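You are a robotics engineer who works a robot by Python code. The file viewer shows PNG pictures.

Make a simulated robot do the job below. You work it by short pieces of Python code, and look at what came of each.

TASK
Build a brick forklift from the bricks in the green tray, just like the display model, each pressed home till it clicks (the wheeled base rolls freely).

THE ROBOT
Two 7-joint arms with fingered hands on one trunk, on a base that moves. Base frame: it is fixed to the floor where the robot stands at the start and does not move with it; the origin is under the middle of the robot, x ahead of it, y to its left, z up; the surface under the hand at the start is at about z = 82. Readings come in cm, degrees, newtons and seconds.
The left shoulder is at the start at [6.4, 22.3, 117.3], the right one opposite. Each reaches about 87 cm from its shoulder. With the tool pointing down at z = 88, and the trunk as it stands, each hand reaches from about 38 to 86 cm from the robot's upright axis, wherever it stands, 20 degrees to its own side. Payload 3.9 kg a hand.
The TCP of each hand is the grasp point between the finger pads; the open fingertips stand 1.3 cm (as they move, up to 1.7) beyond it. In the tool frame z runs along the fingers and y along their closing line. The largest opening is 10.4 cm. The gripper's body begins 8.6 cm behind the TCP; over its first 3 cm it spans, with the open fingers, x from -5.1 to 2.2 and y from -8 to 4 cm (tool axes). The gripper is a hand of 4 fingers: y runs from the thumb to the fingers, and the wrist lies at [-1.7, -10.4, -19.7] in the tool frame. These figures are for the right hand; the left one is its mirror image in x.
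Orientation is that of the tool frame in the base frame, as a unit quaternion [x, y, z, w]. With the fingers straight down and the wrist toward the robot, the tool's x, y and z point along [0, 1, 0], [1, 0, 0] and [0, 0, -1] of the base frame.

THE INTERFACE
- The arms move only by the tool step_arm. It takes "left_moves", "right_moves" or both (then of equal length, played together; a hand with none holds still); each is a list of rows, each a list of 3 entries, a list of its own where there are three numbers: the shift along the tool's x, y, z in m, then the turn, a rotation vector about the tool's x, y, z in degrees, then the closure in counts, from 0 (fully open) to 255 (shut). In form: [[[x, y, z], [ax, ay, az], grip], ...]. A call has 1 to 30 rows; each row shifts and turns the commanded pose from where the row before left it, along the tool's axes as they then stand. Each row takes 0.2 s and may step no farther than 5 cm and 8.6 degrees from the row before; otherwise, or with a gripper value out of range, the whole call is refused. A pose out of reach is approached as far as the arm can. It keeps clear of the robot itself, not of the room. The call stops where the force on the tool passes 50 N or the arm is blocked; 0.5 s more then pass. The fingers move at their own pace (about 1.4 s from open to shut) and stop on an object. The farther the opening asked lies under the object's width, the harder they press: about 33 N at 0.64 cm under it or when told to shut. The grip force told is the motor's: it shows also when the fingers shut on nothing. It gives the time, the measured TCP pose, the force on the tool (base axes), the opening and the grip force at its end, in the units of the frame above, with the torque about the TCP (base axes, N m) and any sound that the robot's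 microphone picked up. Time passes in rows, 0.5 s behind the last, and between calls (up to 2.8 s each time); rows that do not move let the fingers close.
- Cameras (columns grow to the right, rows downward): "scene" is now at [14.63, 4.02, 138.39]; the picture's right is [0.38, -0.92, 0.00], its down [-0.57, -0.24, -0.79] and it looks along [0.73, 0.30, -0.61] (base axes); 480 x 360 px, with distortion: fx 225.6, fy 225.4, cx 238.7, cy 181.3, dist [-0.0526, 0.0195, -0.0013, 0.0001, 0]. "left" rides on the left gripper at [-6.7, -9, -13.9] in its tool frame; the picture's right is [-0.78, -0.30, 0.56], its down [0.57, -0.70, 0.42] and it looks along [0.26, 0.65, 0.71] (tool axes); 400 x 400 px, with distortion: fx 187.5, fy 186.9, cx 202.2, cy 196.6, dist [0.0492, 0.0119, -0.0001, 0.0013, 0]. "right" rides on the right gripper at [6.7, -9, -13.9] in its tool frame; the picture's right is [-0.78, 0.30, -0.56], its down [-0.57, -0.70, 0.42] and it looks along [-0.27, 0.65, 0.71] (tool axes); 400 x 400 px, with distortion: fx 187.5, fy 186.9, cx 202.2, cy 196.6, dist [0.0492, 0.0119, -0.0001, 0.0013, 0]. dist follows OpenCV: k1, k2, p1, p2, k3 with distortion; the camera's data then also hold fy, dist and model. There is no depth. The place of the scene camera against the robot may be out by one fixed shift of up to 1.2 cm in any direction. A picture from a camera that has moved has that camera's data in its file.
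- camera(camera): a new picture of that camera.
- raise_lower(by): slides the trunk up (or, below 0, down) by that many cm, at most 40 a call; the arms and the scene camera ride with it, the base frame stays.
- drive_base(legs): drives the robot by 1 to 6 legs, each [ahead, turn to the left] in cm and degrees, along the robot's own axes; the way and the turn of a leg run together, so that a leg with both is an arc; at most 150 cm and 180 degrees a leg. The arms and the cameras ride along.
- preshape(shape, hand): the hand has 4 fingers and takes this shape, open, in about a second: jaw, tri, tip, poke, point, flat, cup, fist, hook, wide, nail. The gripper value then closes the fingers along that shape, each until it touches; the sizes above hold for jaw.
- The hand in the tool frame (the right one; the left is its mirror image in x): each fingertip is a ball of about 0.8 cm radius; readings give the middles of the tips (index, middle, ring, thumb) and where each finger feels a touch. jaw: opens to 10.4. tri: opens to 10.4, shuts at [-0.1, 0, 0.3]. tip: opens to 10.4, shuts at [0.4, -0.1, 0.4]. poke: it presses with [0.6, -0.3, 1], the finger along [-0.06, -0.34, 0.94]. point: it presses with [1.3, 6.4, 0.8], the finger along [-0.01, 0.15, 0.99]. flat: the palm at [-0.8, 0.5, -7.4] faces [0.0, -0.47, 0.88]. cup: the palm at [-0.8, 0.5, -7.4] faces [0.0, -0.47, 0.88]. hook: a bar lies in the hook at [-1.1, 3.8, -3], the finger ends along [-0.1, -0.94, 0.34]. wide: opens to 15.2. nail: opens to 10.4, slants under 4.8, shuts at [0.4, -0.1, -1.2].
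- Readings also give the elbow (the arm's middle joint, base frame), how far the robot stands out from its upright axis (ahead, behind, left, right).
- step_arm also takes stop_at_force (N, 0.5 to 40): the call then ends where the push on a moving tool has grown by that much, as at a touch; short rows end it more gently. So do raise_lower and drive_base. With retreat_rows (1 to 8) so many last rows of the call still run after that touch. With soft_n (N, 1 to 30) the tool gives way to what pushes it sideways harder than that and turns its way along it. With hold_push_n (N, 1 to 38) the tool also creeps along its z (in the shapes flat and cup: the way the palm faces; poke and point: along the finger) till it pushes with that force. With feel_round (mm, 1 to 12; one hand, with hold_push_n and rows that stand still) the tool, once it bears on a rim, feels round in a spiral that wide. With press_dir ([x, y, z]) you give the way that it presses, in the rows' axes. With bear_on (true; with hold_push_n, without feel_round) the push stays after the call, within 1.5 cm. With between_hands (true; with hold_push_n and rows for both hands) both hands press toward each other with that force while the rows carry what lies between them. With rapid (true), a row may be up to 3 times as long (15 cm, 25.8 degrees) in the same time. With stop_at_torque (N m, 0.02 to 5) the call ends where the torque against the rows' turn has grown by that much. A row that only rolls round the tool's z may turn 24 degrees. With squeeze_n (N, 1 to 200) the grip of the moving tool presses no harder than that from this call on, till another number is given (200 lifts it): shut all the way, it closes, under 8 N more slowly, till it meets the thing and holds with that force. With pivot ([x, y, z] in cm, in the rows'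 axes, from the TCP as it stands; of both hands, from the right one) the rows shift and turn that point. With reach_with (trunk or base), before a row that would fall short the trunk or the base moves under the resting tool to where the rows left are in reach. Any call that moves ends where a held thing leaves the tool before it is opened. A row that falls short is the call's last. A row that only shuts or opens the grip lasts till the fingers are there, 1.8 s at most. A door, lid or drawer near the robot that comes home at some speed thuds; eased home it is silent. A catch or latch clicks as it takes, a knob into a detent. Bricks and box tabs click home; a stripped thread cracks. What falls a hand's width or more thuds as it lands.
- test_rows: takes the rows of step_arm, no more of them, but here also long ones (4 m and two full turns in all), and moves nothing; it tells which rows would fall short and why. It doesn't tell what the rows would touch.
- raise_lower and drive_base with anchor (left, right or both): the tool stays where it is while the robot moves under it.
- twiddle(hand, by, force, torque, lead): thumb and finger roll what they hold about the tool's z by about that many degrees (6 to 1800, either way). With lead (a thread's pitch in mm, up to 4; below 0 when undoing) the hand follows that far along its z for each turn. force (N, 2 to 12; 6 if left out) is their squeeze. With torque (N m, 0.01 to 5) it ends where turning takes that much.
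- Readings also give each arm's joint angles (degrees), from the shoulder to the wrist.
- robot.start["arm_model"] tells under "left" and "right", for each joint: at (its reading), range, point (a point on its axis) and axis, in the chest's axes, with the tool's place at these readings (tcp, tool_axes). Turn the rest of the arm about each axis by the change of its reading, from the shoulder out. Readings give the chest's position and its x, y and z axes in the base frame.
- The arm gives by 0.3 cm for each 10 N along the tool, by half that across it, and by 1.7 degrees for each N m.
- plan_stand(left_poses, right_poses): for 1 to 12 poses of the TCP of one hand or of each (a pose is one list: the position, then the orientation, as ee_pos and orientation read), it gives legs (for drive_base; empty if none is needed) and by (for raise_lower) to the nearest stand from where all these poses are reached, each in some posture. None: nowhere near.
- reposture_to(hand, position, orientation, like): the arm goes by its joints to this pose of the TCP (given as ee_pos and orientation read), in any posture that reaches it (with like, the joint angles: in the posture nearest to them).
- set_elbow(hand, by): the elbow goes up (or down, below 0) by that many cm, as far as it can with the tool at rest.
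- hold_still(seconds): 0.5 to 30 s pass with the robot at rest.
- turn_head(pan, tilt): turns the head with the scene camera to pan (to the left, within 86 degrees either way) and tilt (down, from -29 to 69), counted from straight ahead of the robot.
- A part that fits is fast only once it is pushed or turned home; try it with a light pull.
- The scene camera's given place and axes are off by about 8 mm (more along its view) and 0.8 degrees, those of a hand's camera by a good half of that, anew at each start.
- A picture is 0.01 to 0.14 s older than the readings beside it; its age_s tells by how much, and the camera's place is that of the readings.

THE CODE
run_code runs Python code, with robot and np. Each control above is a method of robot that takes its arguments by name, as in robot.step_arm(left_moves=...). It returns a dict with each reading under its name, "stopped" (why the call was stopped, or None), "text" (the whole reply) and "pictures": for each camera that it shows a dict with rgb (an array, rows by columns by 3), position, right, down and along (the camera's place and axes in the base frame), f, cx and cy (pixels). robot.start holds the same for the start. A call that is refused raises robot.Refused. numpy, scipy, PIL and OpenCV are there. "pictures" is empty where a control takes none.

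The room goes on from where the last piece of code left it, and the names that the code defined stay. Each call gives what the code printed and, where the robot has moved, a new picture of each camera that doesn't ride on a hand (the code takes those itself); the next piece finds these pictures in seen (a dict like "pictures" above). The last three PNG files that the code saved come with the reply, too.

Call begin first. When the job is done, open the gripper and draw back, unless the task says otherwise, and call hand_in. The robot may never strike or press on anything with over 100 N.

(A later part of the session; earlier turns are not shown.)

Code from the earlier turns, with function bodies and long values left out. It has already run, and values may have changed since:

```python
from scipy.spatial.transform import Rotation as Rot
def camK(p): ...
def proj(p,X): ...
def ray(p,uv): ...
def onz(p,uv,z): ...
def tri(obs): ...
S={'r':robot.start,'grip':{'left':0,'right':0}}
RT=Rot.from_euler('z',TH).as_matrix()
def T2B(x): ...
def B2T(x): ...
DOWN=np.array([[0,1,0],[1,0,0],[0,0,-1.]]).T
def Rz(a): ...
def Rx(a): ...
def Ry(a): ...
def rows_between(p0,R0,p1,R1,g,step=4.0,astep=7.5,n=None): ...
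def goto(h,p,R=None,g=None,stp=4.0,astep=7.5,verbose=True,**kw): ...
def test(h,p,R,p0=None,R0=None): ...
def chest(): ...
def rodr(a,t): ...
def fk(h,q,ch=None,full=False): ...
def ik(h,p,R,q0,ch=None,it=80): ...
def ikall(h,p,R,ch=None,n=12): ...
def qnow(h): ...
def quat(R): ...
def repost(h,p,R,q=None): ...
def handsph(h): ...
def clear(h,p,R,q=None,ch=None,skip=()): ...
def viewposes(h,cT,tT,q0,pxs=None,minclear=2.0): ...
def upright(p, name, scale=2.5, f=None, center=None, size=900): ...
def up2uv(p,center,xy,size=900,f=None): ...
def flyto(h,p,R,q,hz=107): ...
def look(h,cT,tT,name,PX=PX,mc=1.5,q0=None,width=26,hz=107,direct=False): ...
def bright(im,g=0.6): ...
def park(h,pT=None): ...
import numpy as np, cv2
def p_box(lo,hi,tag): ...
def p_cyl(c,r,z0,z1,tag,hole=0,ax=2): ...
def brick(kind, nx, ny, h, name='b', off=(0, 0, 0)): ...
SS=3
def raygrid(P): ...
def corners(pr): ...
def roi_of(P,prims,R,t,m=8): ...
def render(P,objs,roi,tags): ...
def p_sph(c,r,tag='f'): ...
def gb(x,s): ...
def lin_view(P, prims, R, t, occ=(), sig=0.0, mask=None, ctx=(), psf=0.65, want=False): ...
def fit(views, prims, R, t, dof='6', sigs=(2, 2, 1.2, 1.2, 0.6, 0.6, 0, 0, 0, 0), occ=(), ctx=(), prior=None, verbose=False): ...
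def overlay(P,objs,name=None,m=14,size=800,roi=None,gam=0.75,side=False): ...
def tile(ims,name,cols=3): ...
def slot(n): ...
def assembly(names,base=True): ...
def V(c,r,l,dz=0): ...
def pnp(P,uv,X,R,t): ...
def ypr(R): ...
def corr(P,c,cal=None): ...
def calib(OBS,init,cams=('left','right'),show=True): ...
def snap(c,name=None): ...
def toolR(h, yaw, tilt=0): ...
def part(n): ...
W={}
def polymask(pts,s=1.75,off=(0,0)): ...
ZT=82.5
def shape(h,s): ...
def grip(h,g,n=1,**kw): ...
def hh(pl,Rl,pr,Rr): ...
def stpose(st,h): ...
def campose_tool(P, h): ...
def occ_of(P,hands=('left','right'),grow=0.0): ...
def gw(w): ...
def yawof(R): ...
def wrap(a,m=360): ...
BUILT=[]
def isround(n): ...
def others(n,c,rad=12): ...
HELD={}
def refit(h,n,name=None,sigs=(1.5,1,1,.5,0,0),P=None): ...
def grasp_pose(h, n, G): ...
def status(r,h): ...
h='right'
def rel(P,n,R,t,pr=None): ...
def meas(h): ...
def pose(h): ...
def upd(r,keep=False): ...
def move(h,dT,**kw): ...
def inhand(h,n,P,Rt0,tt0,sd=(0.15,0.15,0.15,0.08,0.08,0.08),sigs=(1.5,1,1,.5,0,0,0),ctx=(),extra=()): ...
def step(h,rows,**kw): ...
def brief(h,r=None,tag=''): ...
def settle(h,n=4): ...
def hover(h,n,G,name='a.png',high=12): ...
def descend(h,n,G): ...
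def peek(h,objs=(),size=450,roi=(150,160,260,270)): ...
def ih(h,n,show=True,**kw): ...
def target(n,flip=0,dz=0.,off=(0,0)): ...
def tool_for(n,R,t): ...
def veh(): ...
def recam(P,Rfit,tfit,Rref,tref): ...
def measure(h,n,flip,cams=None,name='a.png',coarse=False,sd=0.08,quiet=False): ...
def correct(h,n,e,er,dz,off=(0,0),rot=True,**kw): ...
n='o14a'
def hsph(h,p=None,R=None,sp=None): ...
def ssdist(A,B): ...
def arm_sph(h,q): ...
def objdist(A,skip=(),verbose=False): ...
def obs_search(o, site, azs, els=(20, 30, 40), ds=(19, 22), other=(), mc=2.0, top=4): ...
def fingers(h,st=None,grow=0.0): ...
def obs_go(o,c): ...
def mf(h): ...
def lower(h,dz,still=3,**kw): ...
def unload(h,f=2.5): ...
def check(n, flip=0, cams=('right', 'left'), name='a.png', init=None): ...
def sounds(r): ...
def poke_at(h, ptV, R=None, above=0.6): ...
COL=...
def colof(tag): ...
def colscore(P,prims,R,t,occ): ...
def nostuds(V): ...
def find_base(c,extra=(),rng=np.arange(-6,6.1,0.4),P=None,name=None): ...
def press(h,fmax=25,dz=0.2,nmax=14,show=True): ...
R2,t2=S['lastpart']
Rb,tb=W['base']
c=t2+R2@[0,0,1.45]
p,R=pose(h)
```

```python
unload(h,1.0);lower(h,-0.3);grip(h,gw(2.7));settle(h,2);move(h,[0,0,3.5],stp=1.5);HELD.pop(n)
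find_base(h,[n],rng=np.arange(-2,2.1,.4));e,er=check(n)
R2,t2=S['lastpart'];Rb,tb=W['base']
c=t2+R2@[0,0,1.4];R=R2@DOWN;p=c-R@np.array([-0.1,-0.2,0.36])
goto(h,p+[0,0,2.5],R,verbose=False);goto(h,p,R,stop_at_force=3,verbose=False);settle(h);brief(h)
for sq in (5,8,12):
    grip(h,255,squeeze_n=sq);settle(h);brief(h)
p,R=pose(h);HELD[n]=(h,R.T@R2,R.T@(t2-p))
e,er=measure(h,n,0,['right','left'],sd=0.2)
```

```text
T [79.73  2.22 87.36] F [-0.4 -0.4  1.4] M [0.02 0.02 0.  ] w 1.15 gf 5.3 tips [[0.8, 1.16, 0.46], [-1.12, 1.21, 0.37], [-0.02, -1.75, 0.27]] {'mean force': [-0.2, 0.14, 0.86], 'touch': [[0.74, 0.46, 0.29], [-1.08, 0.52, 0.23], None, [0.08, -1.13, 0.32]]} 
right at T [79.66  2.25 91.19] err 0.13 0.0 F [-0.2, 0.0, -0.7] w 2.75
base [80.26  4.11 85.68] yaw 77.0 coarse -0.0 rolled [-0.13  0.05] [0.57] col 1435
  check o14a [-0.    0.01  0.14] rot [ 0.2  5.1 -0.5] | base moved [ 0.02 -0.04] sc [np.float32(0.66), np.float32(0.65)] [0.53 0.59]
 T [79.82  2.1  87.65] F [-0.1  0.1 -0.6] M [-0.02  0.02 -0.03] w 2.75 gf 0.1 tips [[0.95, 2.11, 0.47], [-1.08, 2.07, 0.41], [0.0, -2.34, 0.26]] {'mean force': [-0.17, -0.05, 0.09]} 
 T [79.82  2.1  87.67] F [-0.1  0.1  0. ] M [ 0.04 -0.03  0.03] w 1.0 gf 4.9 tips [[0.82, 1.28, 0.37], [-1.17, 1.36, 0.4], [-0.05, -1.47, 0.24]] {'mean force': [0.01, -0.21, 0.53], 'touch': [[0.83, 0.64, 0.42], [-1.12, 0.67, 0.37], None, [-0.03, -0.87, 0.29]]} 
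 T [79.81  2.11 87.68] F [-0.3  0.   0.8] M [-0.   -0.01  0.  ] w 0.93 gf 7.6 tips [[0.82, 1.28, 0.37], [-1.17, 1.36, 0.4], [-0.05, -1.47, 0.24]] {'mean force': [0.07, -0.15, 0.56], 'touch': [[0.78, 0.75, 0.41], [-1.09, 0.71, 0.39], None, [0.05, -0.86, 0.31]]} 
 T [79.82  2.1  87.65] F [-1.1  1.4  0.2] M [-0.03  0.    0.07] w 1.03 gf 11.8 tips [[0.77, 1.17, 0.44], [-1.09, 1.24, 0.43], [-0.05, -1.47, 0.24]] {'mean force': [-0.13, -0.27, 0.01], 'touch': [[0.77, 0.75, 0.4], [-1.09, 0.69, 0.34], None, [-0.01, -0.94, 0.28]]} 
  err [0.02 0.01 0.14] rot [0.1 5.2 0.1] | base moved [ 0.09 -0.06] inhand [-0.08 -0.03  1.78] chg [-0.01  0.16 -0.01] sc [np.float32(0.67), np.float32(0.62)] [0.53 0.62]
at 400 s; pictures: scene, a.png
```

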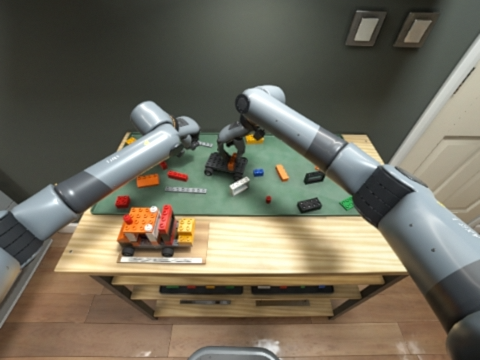

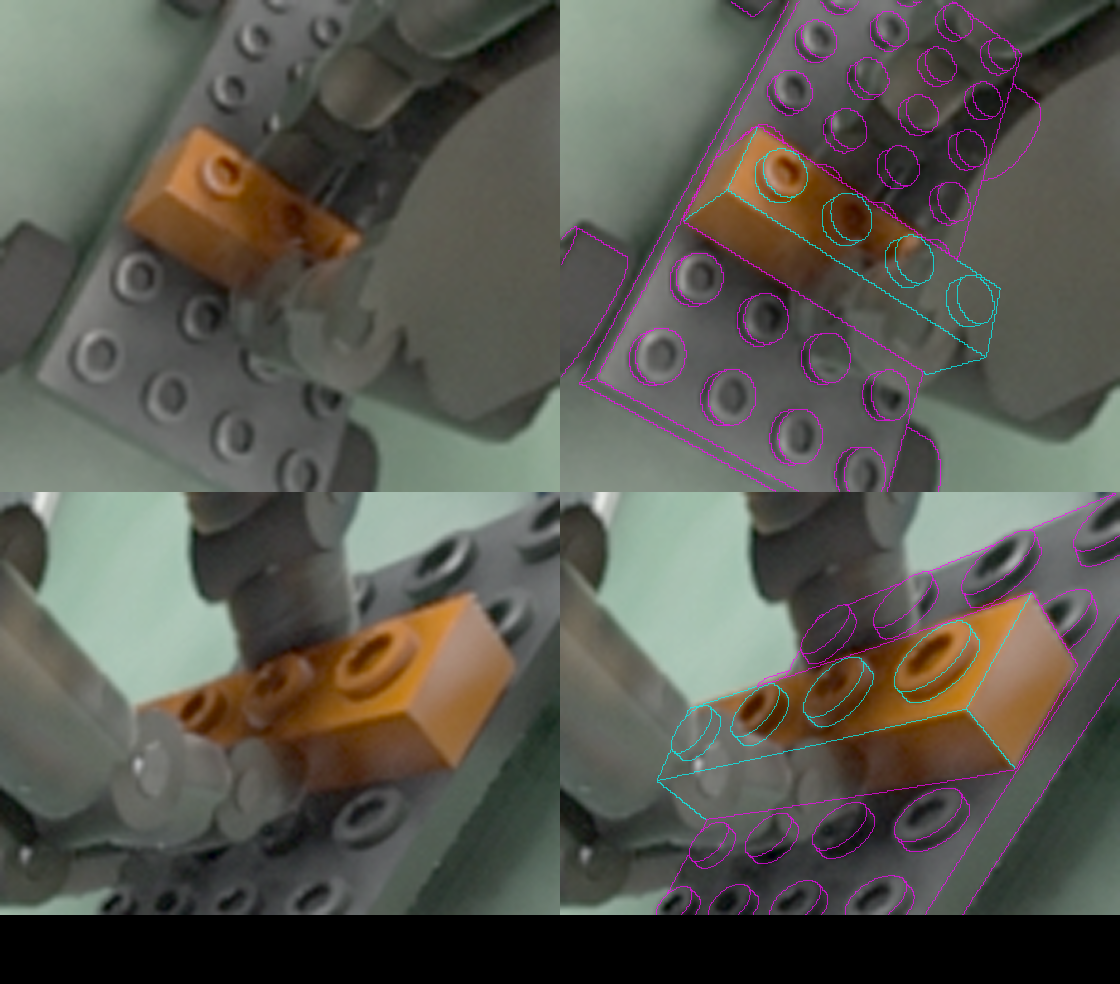

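```python
correct(h,n,np.array([0,0,0.]),er*[0,1,0],0);settle(h);brief(h)
e,er=measure(h,n,0,['right','left'],sd=0.2,name=None)
heard=press(h,18)
e,er=measure(h,n,0,['right','left'],sd=0.2)
```

```text
T [79.76  1.87 87.6 ] F [0.  0.1 0.5] M [-0.04  0.   -0.02] w 1.03 gf 12.2 tips [[0.77, 1.3, 0.43], [-1.09, 1.24, 0.43], [-0.05, -1.47, 0.24]] {'mean force': [0.33, -0.09, 0.67], 'touch': [[0.82, 0.64, 0.37], [-1.12, 0.7, 0.37], None, [-0.06, -0.91, 0.3]]} 
  err [0.01 0.01 0.16] rot [ 0.   1.3 -0.3] | base moved [-0.01 -0.06] inhand [-0.11 -0.04  1.82] chg [-0.03 -0.01  0.04] sc [np.float32(0.62), np.float32(0.61)] [0.52 0.58]
  z 87.57 F [-0.   0.2  3.5] touch z [0.31, 0.39, None, 0.31] [] 
  z 87.63 F [ 0.1 -0.2  4.6] touch z [0.34, 0.36, None, 0.33] [] 
  z 87.49 F [1.  0.3 7.5] touch z [0.25, 0.37, None, 0.28] [] 
  EXTRA {'heard': 'click'}
  z 87.44 F [ 2.2 -0.4  8.7] touch z [0.33, 0.42, None, 0.25] ['heard: click'] 
  err [ 0.03  0.02 -0.  ] rot [0.5 0.1 0.1] | base moved [0.13 0.04] inhand [-0.12 -0.01  1.72] chg [-0.    0.03 -0.09] sc [np.float32(0.6), np.float32(0.59)] [0.49 0.57]
at 404 s; pictures: scene, a.png
```

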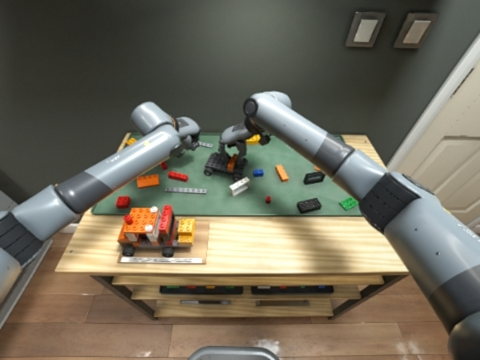

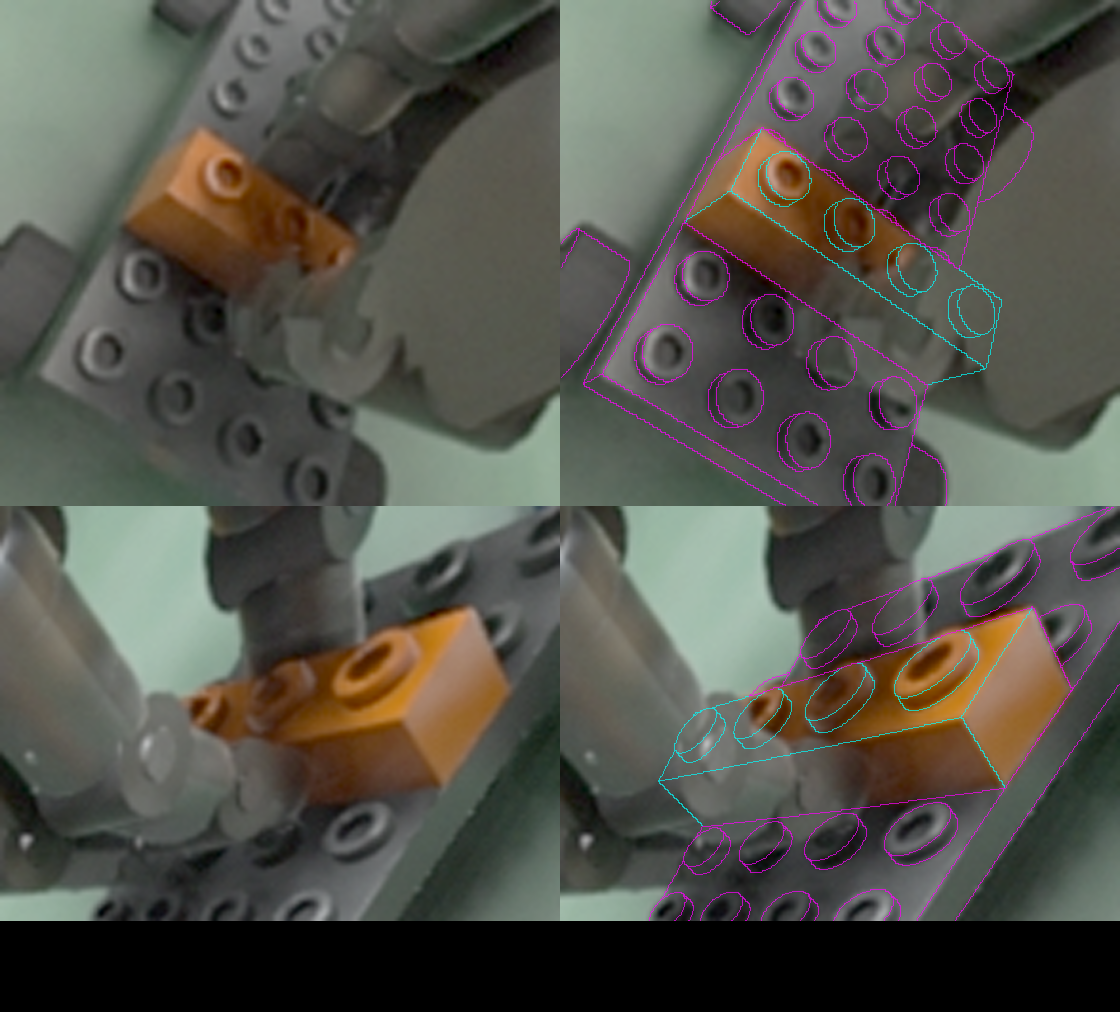

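```python
def release(h,n,w,up=4):
    unload(h,0.5);grip(h,gw(w));settle(h,2);move(h,[0,0,up],stp=1.5,verbose=False,stop_at_force=4);HELD.pop(n,None);W[n]=(np.eye(3),np.zeros(3));settle(h,2)
release(h,n,2.7)
find_base(h,[n],rng=np.arange(-2,2.1,.4));e,er=check(n,name='b.png');BUILT.append(n)
goto('right',T2B([76,-12,100]),toolR('right',60));
h='left';move(h,[0,6,10]);shape(h,'nail')
n='k14';G=dict(dyaw=180,pt=(0,0,0.85),tp=(-0.42,-0.1,-1.25),w=2.8,hov=3)
p,R=grasp_pose(h,n,G);q,e_,m=ik(h,p,R,qnow(h));print(B2T(p),q,e_,m)
print(test(h,p,R)['text'])
```

```text
T [79.74  1.83 87.4 ] F [0.9 0.2 1.8] M [ 0.03 -0.01 -0.03] w 1.04 gf 11.6 tips [[0.78, 1.13, 0.35], [-1.09, 1.24, 0.43], [-0.05, -1.47, 0.24]] {'mean force': [1.4, -0.09, 1.06], 'touch': [[0.75, 0.77, 0.18], [-1.1, 0.56, 0.38], None, [-0.03, -0.94, 0.28]]} 
base [80.32  4.23 85.68] yaw 74.8 coarse -0.0 rolled [-0.09  0.1 ] [0.62] col 1616
  check o14a [-0.    0.02  0.01] rot [ 0.4  0.4 -0.5] | base moved [ 0.01 -0.  ] sc [np.float32(0.66), np.float32(0.66)] [0.52 0.6 ]
right at T [ 75.91 -11.97  99.99] err 0.09 0.1 F [0.6, 1.1, -1.1] w 2.61
left at T [84.49 22.8  98.84] err 0.14 0.1 F [0.4, 0.3, -0.3] w 0.01
[91.15 29.34 82.1 ] [ 55.76  32.37 -37.99  43.16  57.4  -48.7   -3.12] 2.2028498777624122e-14 41.156982690095305
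every row is in reach
left fingertips at the last pose, as now bent (base frame): [[80.7, 59.0, 81.9], [74.4, 60.6, 86.8], [73.9, 62.4, 87.6], [69.0, 58.8, 82.1]]
at 415 s; pictures: scene, b.png
```

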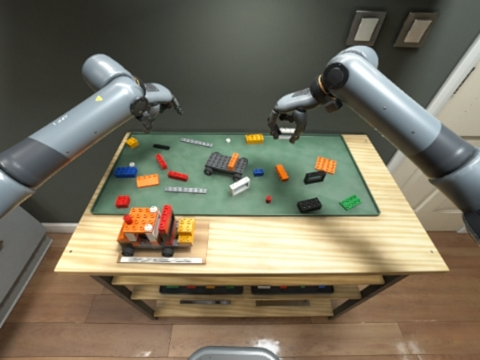

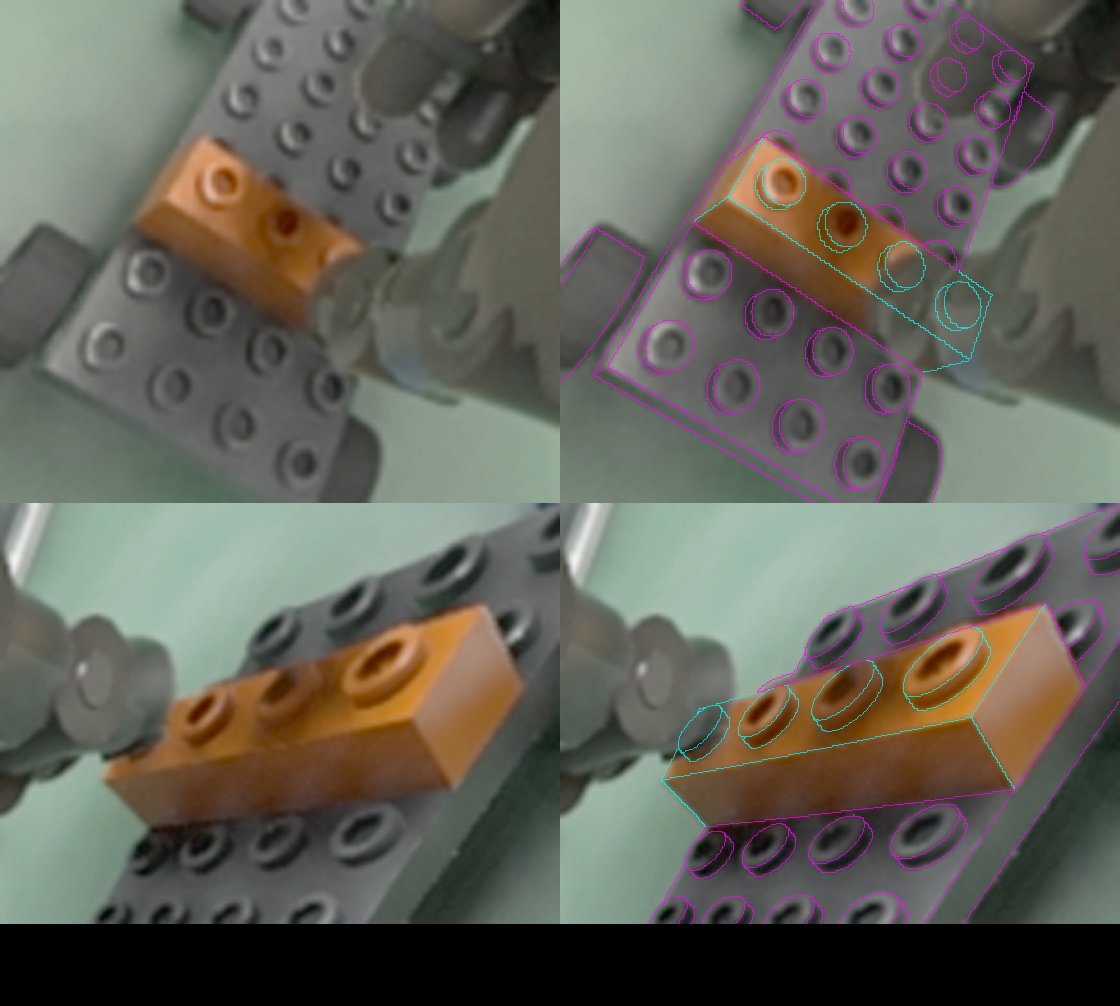

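```python
G['pt']=(0,0,0.9+0.4)
hover(h,n,G,'a.png');Pa=descend(h,n,G)
overlay(Pa,[(part(n),*W[n]),occ_of(Pa,(h,))[0]],'b.png',m=25,size=600,side=True,gam=0.6);
```

```text
left at T [91.11 29.34 85.61] err 0.07 0.1 F [-0.5, -0.2, 0.0] w 2.85
refit k14 [91.01 28.84 82.5 ] yaw 166.4 moved [ 0.05 -0.11  0.  ] 0.4 [0.67]
 T [91.2  29.18 82.67] F [ 0.7  0.5 -0.1] M [-0.01  0.01  0.03] w 2.85 gf 0.0 tips [[-0.95, 2.06, -1.18], [1.15, -0.33, -4.63], [-0.04, -2.3, -1.28]] {'mean force': [-0.19, 0.09, -0.19]} 
in tool [-0.35 -0.19 -1.26] want (-0.42, -0.1, -1.25) dyaw -0.0 [0.68]
at 426 s; pictures: scene, a.png, b.png
```

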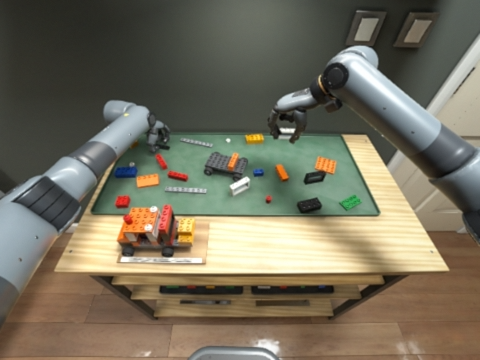

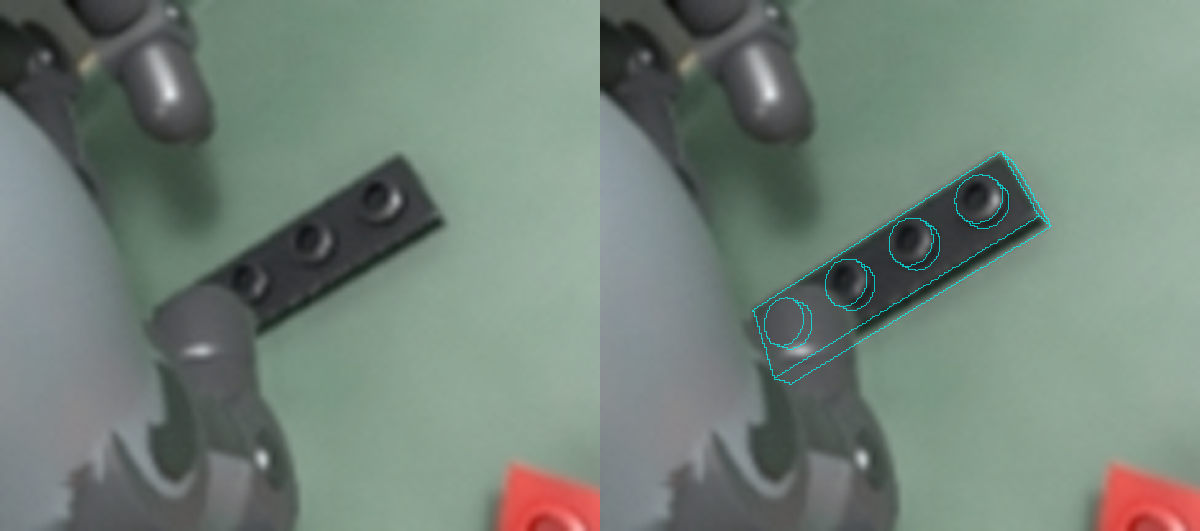

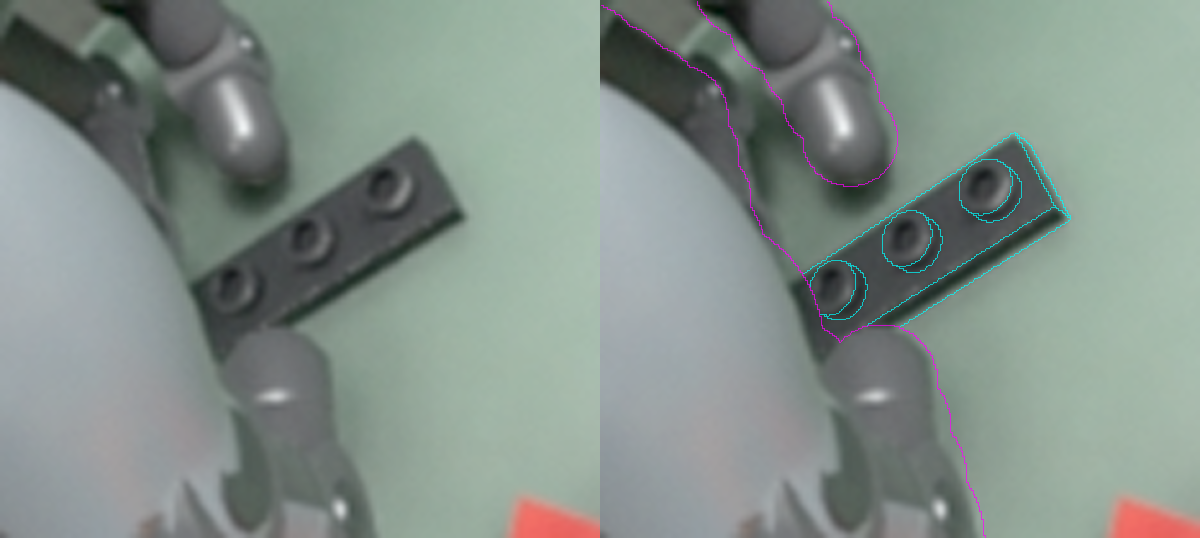

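```python
def nailpick(h,n,sq=5,push=3):
    g=S['grip'][h];Z=[[0,0,0],[0,0,0]]
    r=step(h,[Z+[g]]*6,hold_push_n=push);brief(h,r,'down')
    Pa=snap(h)
    r=step(h,[Z+[255]]*8,hold_push_n=push,squeeze_n=sq);brief(h,r,'shut')
    Pb=snap(h);p,R=campose_tool(Pb,h)
    R2,t2,inf=fit([Pb],part(n),*W[n],'xy' if isround(n) else 'xyyaw',sigs=(3,2,2,1.5,1,.5,0,0),occ=occ_of(Pb));print(B2T(t2-W[n][1]),wrap(yawof(R2)-yawof(W[n][0])),inf['sc']);W[n]=(R2,t2)
    HELD[n]=(h,R.T@R2,R.T@(t2-p));a=overlay(Pb,[(part(n),R2,t2)],m=15,size=450,gam=0.6)
    r=step(h,[[[0,0,-0.008],[0,0,0],255]]*2+[Z+[255]]*3);brief(h,r,'lift')
    return [a,ih(h,n)]
ims=nailpick(h,n);ims.append(peek(h,roi=(145,160,255,270)));tile(ims,'a.png')
```

```text
down T [91.34 29.13 81.92] F [-0.4 -0.7  2.5] M [-0.07 -0.03  0.  ] w 2.89 gf 0.0 tips [[-0.95, 2.06, -1.18], [1.15, -0.33, -4.63], [-0.04, -2.3, -1.28]] {'mean force': [0.05, -0.16, 0.11]} 
shut T [91.24 29.11 82.15] F [ 0.4 -0.6  6.4] M [-0.01  0.05  0.  ] w 0.55 gf 5.1 tips [[-0.76, 0.53, -1.35], [1.14, -0.29, -5.26], [-0.01, -1.38, -1.36]] {'mean force': [0.46, -0.17, 3.4]} 
[-0.39  0.07  0.  ] -4.896088941595764 [0.47]
lift T [91.2  29.2  83.41] F [0.3 0.3 0. ] M [ 0.01  0.03 -0.02] w 0.37 gf 4.8 tips [[-0.82, 0.47, -1.31], [1.07, -0.31, -5.59], [0.01, -1.55, -1.37]] {'mean force': [-0.15, 0.09, 0.04], 'touch': [[-0.8, 0.24, -1.07], None, None, [-0.39, -1.1, -0.35]]} 
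  inhand [-0.08 -0.71 -0.31] tilt/yaw [2.2 2.8 7. ] [0.52] z 83.93
at 431 s; pictures: scene, a.png
```

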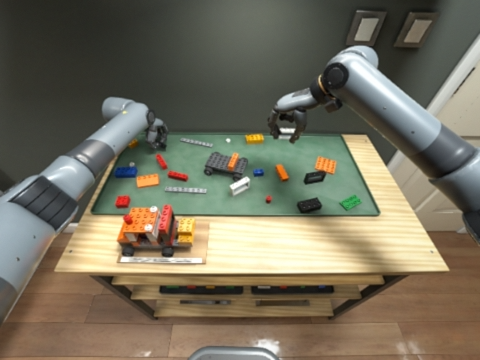

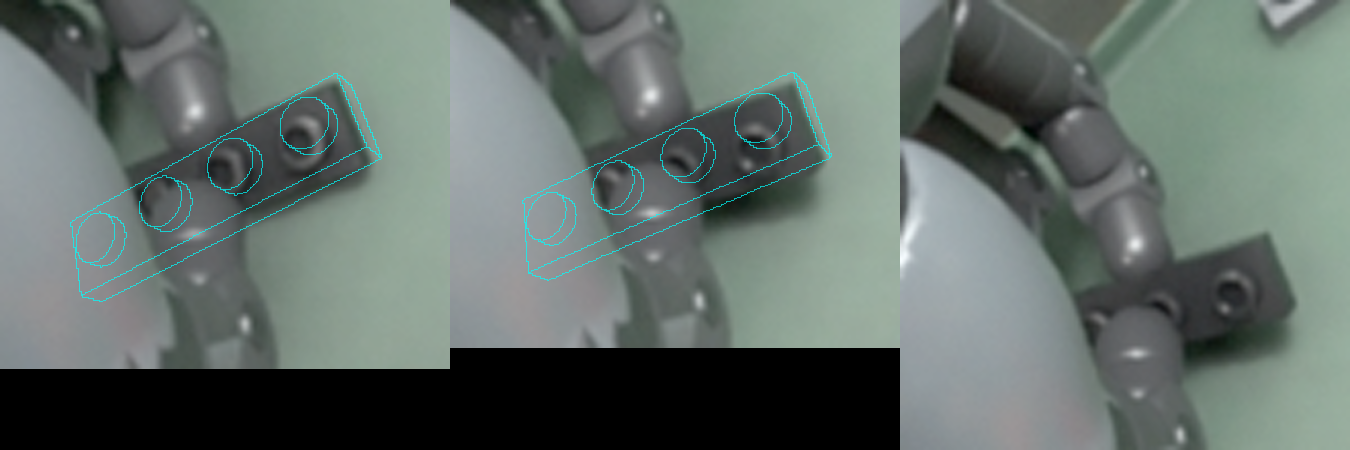

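```python
def multifit(views,n,starts,ctx=(),sd=(.4,.4,.4,.3,.3,.3),sigs=(2,1.5,1,.6,.3,0,0),top=3):
    res=[]
    for R0,t0 in starts:
        R2,t2,inf=fit(views,part(n),R0,t0,'6',sigs=sigs,ctx=ctx,prior=(R0,t0,sd));res.append((np.nanmean(inf['sc']),R2,t2))
    res.sort(key=lambda r:-r[0]);return res[:top]
move(h,[0,0,3],stp=0.8);settle(h);brief(h)
P=snap(h);P['occ']=occ_of(P);p,R=campose_tool(P,h);Rt0=(Rz(180)@DOWN).T
st=[(R@Rx(a)@Rz(b)@Rt0,p+R@np.array([-0.3,-0.5,z])) for a in (-30,-15,15,30) for b in (10,20) for z in (-0.4,-0.8)]
res=multifit([P],n,st)
for sc,R2,t2 in res: print(sc,R.T@(t2-p),np.degrees(Rot.from_matrix(R.T@R2@Rt0.T).as_rotvec()))
tile([overlay(P,[(part(n),R2,t2)],m=15,size=600,gam=0.5,side=True) for sc,R2,t2 in res[:2]],'a.png',1)
```

```text
left at T [91.19 29.16 86.53] err 0.12 0.0 F [0.6, 0.6, 0.4] w 0.37
 T [91.15 29.18 86.42] F [ 0.5 -0.1  0. ] M [-0.04 -0.01  0.01] w 0.37 gf 4.9 tips [[-0.82, 0.47, -1.31], [1.07, -0.31, -5.59], [0.01, -1.55, -1.37]] {'mean force': [-0.33, -0.12, -0.3], 'touch': [[-0.67, 0.22, -1.09], None, None, [-0.41, -1.09, -0.43]]} 
0.73 [-0.23 -0.34 -0.5 ] [-32.65  -1.93  15.92]
0.73 [-0.19 -0.36 -0.58] [-33.46   0.59  15.63]
0.73 [-0.25 -0.37 -0.51] [-31.1   -2.5   15.94]
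at 433 s; pictures: scene, a.png
```

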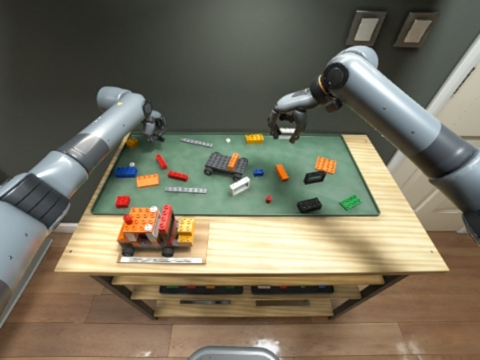

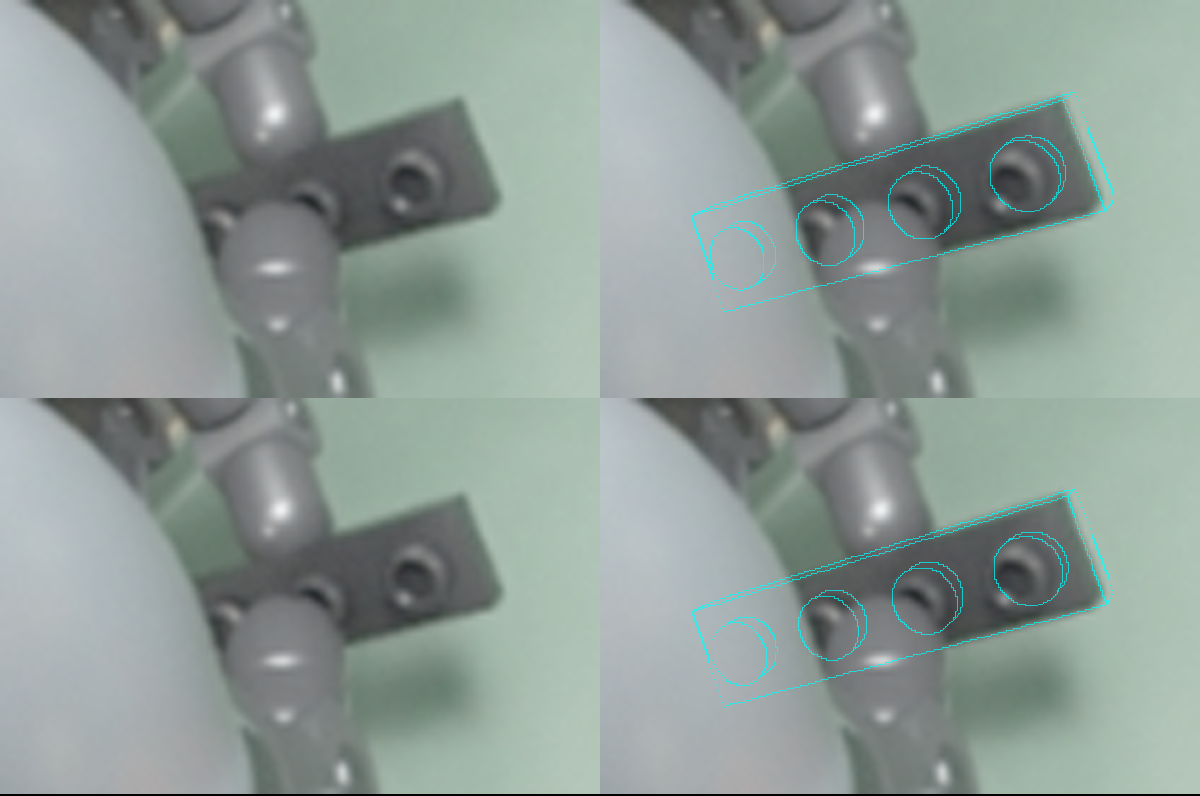

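```python
sc,R2,t2=res[0];HELD[n]=(h,R.T@R2,R.T@(t2-p))
p,R=pose(h);goto(h,[p[0],p[1],82.9],stp=1,verbose=False,stop_at_force=3)
r=step(h,[[[0,0,0],[0,0,0],255]]*8,hold_push_n=2);brief(h)
r=grip(h,gw(2.0),squeeze_n=2);r=grip(h,gw(2.9));settle(h);brief(h)
HELD.pop(n);p,R=pose(h);t=p+R@[-0.25,-0.3,0];t[2]=ZT
move(h,[0,0,3],stp=1,verbose=False);settle(h)
def relocate(h,n,R0,t0,rng=1.2,yaws=(-20,-10,0,10,20),name='a.png',P=None):
    P=P or snap(h);occ=occ_of(P);pr=nostuds(part(n));best=[]
    g=np.arange(-rng,rng+.01,0.4)
    for a in ((0,) if isround(n) else yaws):
        for x in g:
            for y in g: best.append((colscore(P,pr,Rz(a)@R0,t0+[x,y,0],[]),a,x,y))
    best.sort(reverse=True);_,a,x,y=best[0];W[n]=(Rz(a)@R0,t0+[x,y,0]);return refit(h,n,name,sigs=(2.5,2,1.5,1,.5,0,0),P=P)
relocate(h,n,RT@Rz(166.4-16),t);
```

```text
T [91.24 29.3  82.3 ] F [-1.   0.9  1. ] M [-0.01  0.01  0.  ] w 0.18 gf 4.8 tips [[-0.87, 0.42, -1.24], [1.07, -0.31, -5.59], [0.05, -1.46, -1.28]] {'mean force': [-0.04, -0.09, 0.32], 'touch': [[-0.6, 0.1, -1.12], None, None, [0.09, -1.1, -0.4]]} 
 T [91.06 29.22 82.29] F [-0.4 -0.  -0.3] M [-0.01  0.03 -0.02] w 2.9 gf 0.1 tips [[-0.95, 2.09, -1.23], [1.06, -0.29, -4.67], [0.02, -2.34, -1.32]] {'mean force': [0.01, 0.05, -0.01]} 
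refit k14 [91.28 30.18 82.5 ] yaw 145.9 moved [ 0.35 -0.21  0.  ] -14.5 [0.58]
at 442 s; pictures: scene, a.png
```

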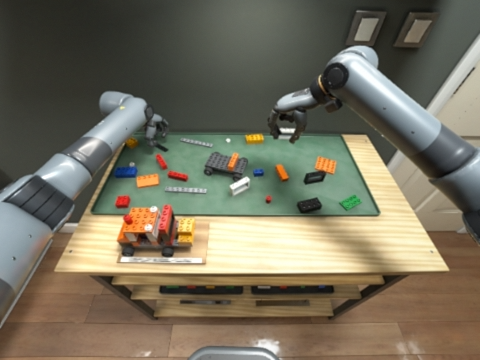

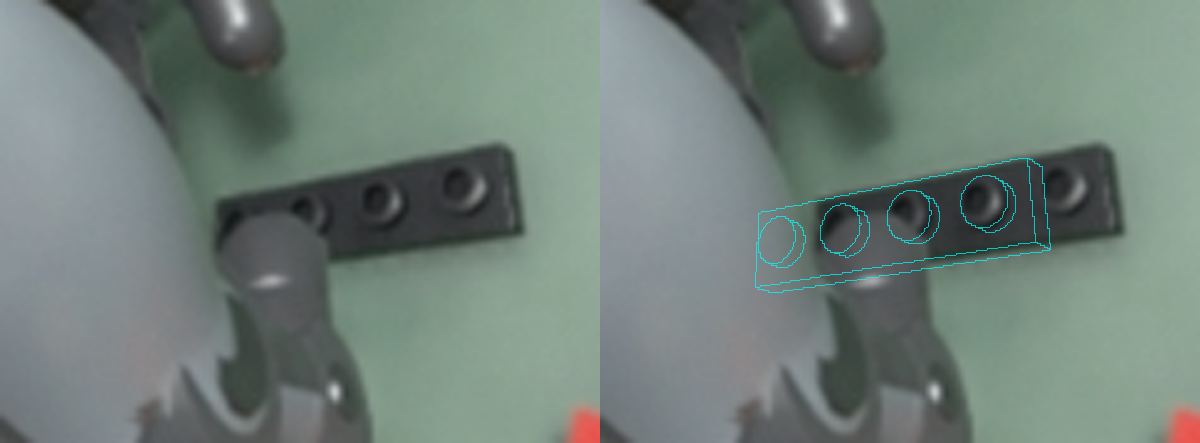

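```python
def relocate(h,n,R0,t0,rng=1.2,yaws=(-20,-10,0,10,20),name='a.png',P=None):
    P=P or snap(h);occ=occ_of(P);pr=nostuds(part(n));best=[]
    L,Z,O=render(P,occ,(0,0,400,400),{});Q=dict(P);im=P['rgb'].copy();m=O[1::SS,1::SS]>=0
    g=np.arange(-rng,rng+.01,0.4)
    def sc(R,t):
        roi=roi_of(P,pr,R,t,2)
        if roi is None: return -1e9
        L,Z,O=render(P,[(pr,R,t)],roi,{});mm=(O[1::SS,1::SS]==0)&~m[roi[1]:roi[3],roi[0]:roi[2]]
        return Sm[roi[1]:roi[3],roi[0]:roi[2]][mm].sum()
    I=gb(P['rgb'].astype(np.float32),0.7)+3;C=I/I.sum(2,keepdims=True);c=colof(n);sg=0.035+0.3*np.linalg.norm(c-1/3)
    d1=np.linalg.norm(C-c,axis=2);d0=np.linalg.norm(C-[.30,.385,.315],axis=2);Sm=np.exp(-d1**2/2/sg**2)*(d1<d0)-0.4
    for a in ((0,) if isround(n) else yaws):
        for x in g:
            for y in g: best.append((sc(Rz(a)@R0,t0+[x,y,0]),a,x,y))
    best.sort(reverse=True);_,a,x,y=best[0];W[n]=(Rz(a)@R0,t0+[x,y,0]);return refit(h,n,name,sigs=(2.5,2,1.5,1,.5,0,0),P=P)
relocate(h,n,*W[n],rng=2,yaws=(0,));
move(h,[0,0,3],verbose=False);shape(h,'tri')
G=dict(dyaw=180,pt=(0,0,1.3),tp=(0.1,-0.15,0.36),w=2.6,hov=3)
hover(h,n,G,'a.png',high=5);Pa=descend(h,n,G)
def touchdown(h,f=1.5,dz=0.12,nmax=10):
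    for i in range(nmax):
        r=lower(h,dz,still=4)
        if mf(h)[2]>f: break
    print('  touch at z %.2f F %.1f'%(meas(h)[0][2],mf(h)[2]))
touchdown(h,1.0);lower(h,-0.1)
def close(h,n,sq):
    r=grip(h,255,squeeze_n=sq)
    for i in range(3):
        r=settle(h,4);brief(h,r,'  shut')
        if r[h+'_grasp_force']>0.6*sq: break
Pa=snap(h);p,R=campose_tool(Pa,h);HELD[n]=(h,R.T@W[n][0],R.T@(W[n][1]-p))
close(h,n,2)
ims=[ih(h,n,sd=(.3,.3,.1,.2,.2,.2)),peek(h)];tile(ims,'b.png')
```

```text
refit k14 [90.47 29.   82.5 ] yaw 145.7 moved [-0.01 -0.2   0.  ] -0.2 [0.68]
left at T [90.55 28.84 87.16] err 0.01 0.0 F [0.0, 0.2, 0.3] w 2.5
refit k14 [90.62 28.97 82.5 ] yaw 145.3 moved [ 0.14 -0.04  0.  ] -0.4 [0.67]
 T [90.7  28.84 84.16] F [-0.1  0.4  0.5] M [ 0.01 -0.01 -0.02] w 2.5 gf 0.1 tips [[-0.92, 2.08, 0.33], [1.16, 2.07, 0.44], [-0.01, -2.2, 0.34]] {'mean force': [-0.03, -0.18, -0.21]} 
in tool [ 0.18 -0.19  0.37] want (0.1, -0.15, 0.36) dyaw -0.3 [0.63]
  touch at z 83.70 F 1.9
  shut T [90.75 28.8  84.24] F [0.4 0.3 5.1] M [0.04 0.06 0.  ] w 0.01 gf 1.8 tips [[-0.69, 0.39, 0.43], [1.12, 0.38, 0.29], [0.06, -0.81, 0.22]] {'mean force': [-0.47, -0.54, 8.23], 'touch': [None, None, None, [0.13, -0.97, 1.1]]} 
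  inhand [ 0.37 -0.33  1.41] tilt/yaw [13.1  6.6 -0.7] [0.41] z 82.96
at 459 s; pictures: scene, a.png, b.png
```

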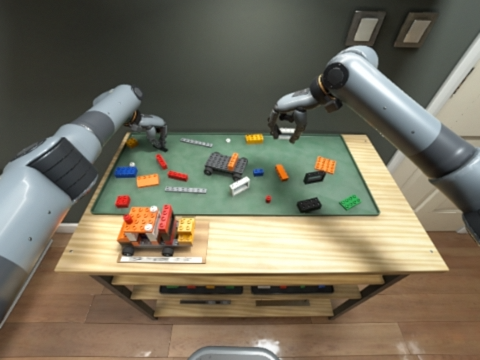

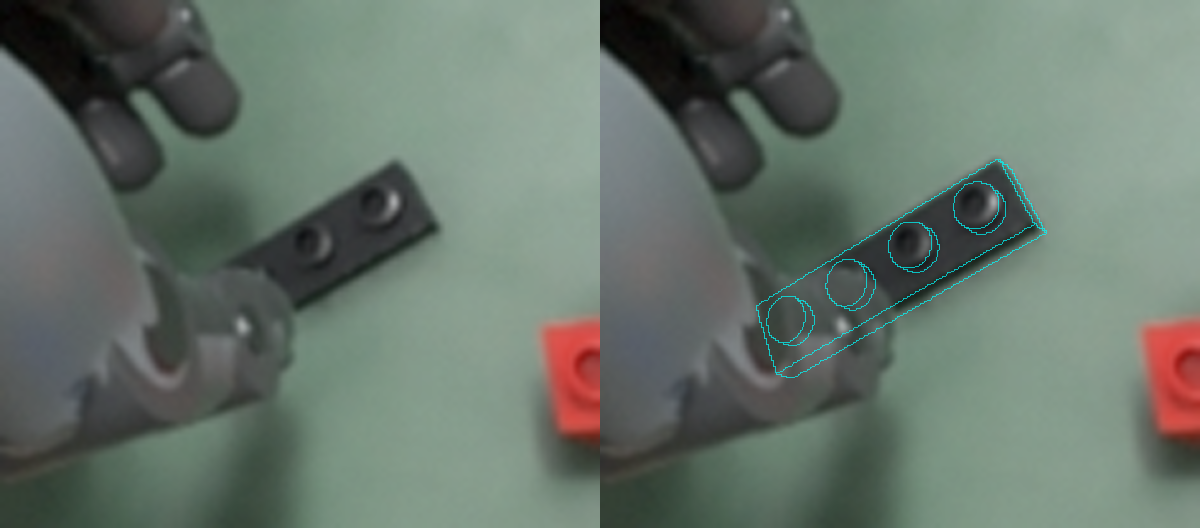

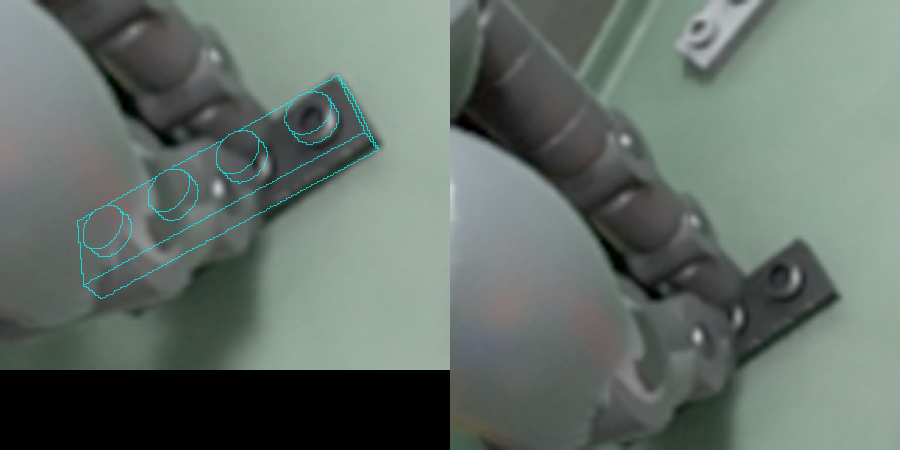

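```python
HELD.pop(n);lower(h,-0.5);grip(h,gw(2.8));move(h,[0,0,4],stp=1.5,verbose=False);settle(h)
relocate(h,n,*W[n],rng=0.8,yaws=(-10,0,10));shape(h,'nail')
G=dict(dyaw=180+8,pt=(0,0,1.3),tp=(-0.42,-0.1,-1.25),w=2.7,hov=3)
hover(h,n,G,'a.png',high=5);Pa=descend(h,n,G)
touchdown(h,2.5);r=settle(h,6);brief(h)
```

```text
refit k14 [90.37 29.21 82.5 ] yaw 150.1 moved [-0.42 -0.23  0.  ] 4.6 [0.66]
left at T [90.65 29.59 85.56] err 0.04 0.1 F [-0.1, -0.3, -0.1] w 2.74
refit k14 [90.37 29.16 82.5 ] yaw 151.0 moved [ 0.01 -0.05  0.  ] 1.0 [0.68]
 T [90.62 29.53 82.51] F [ 0.4  0.3 -0.3] M [ 0.01  0.03 -0.01] w 2.74 gf 0.1 tips [[-0.92, 2.06, -1.17], [1.08, -0.3, -4.56], [0.03, -2.15, -1.21]] {'mean force': [-0.01, 0.19, -0.1]} 
in tool [-0.44 -0.16 -1.16] want (-0.42, -0.1, -1.25) dyaw 0.5 [0.69]
  touch at z 81.99 F 3.3
 T [90.68 29.51 81.98] F [-0.6  0.3  4.1] M [-0.02  0.01  0.  ] w 2.76 gf 0.0 tips [[-0.92, 1.99, -1.19], [1.08, -0.3, -4.56], [0.03, -2.15, -1.21]] {'mean force': [-0.07, 0.17, 3.55]}
at 479 s; pictures: scene, a.png
```

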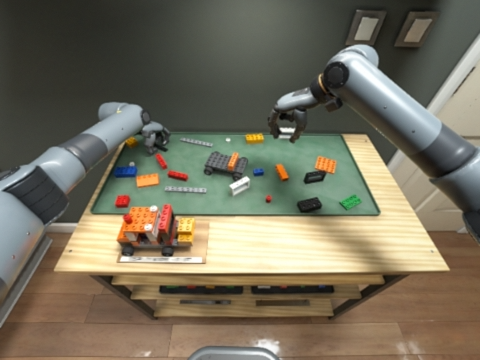

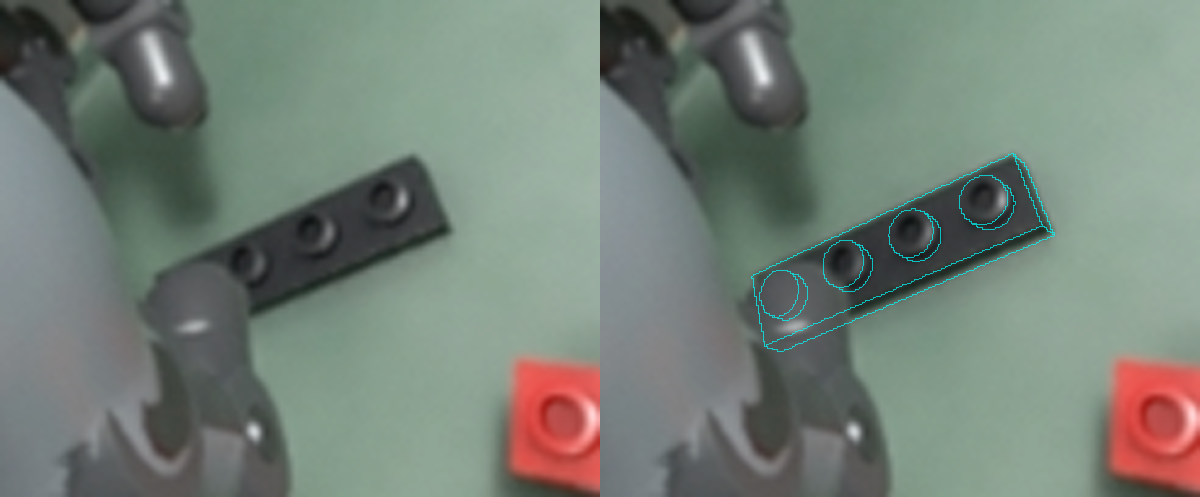

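```python
lower(h,-0.3);brief(h);ims=[]
Pa=snap(h);p,R=campose_tool(Pa,h);HELD[n]=(h,R.T@W[n][0],R.T@(W[n][1]-p))
for w in (2.1,1.7,1.3,0.9):
    grip(h,gw(w),squeeze_n=5);r=settle(h,5);brief(h,r,'w%.1f'%w);ims.append(peek(h,[(part(n),*W[n])],roi=(155,165,250,250),size=480))
tile(ims,'a.png',2)
```

```text
T [90.55 29.64 82.15] F [-0.  -0.3 -0.5] M [-0.01 -0.02 -0.04] w 2.72 gf 0.0 tips [[-0.92, 1.99, -1.19], [1.08, -0.3, -4.56], [0.03, -2.15, -1.21]] {'mean force': [-0.05, 0.0, 0.1]} 
w2.1 T [90.58 29.66 82.13] F [-0.8 -0.3  0. ] M [-0.06 -0.04  0.  ] w 2.13 gf 0.0 tips [[-0.94, 1.69, -1.18], [1.08, -0.3, -4.56], [-0.17, -1.87, -1.43]] {'mean force': [-0.17, 0.06, -0.01]} 
w1.7 T [90.58 29.66 82.12] F [ 0.  -0.2 -0.8] M [ 0.01  0.04 -0.01] w 1.67 gf 0.1 tips [[-0.9, 1.42, -1.21], [1.04, -0.29, -4.53], [-0.07, -1.68, -1.39]] {'mean force': [0.22, -0.12, -0.02]} 
w1.3 T [90.57 29.67 82.13] F [1.  0.4 1. ] M [ 0.02 -0.01 -0.02] w 1.3 gf 0.4 tips [[-0.81, 1.28, -1.23], [1.1, -0.23, -4.89], [-0.17, -1.37, -1.45]] {'mean force': [0.02, -0.12, 0.8]} 
w0.9 T [90.73 29.48 82.25] F [0.5 0.9 2.3] M [-0.04  0.04  0.02] w 0.92 gf 0.7 tips [[-0.81, 1.01, -1.33], [1.11, -0.37, -4.8], [-0.05, -1.29, -1.23]] {'mean force': [0.52, 0.66, 2.51], 'touch': [[-0.98, 0.65, -0.68], None, None, None]}
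at 489 s; pictures: scene, a.png
```

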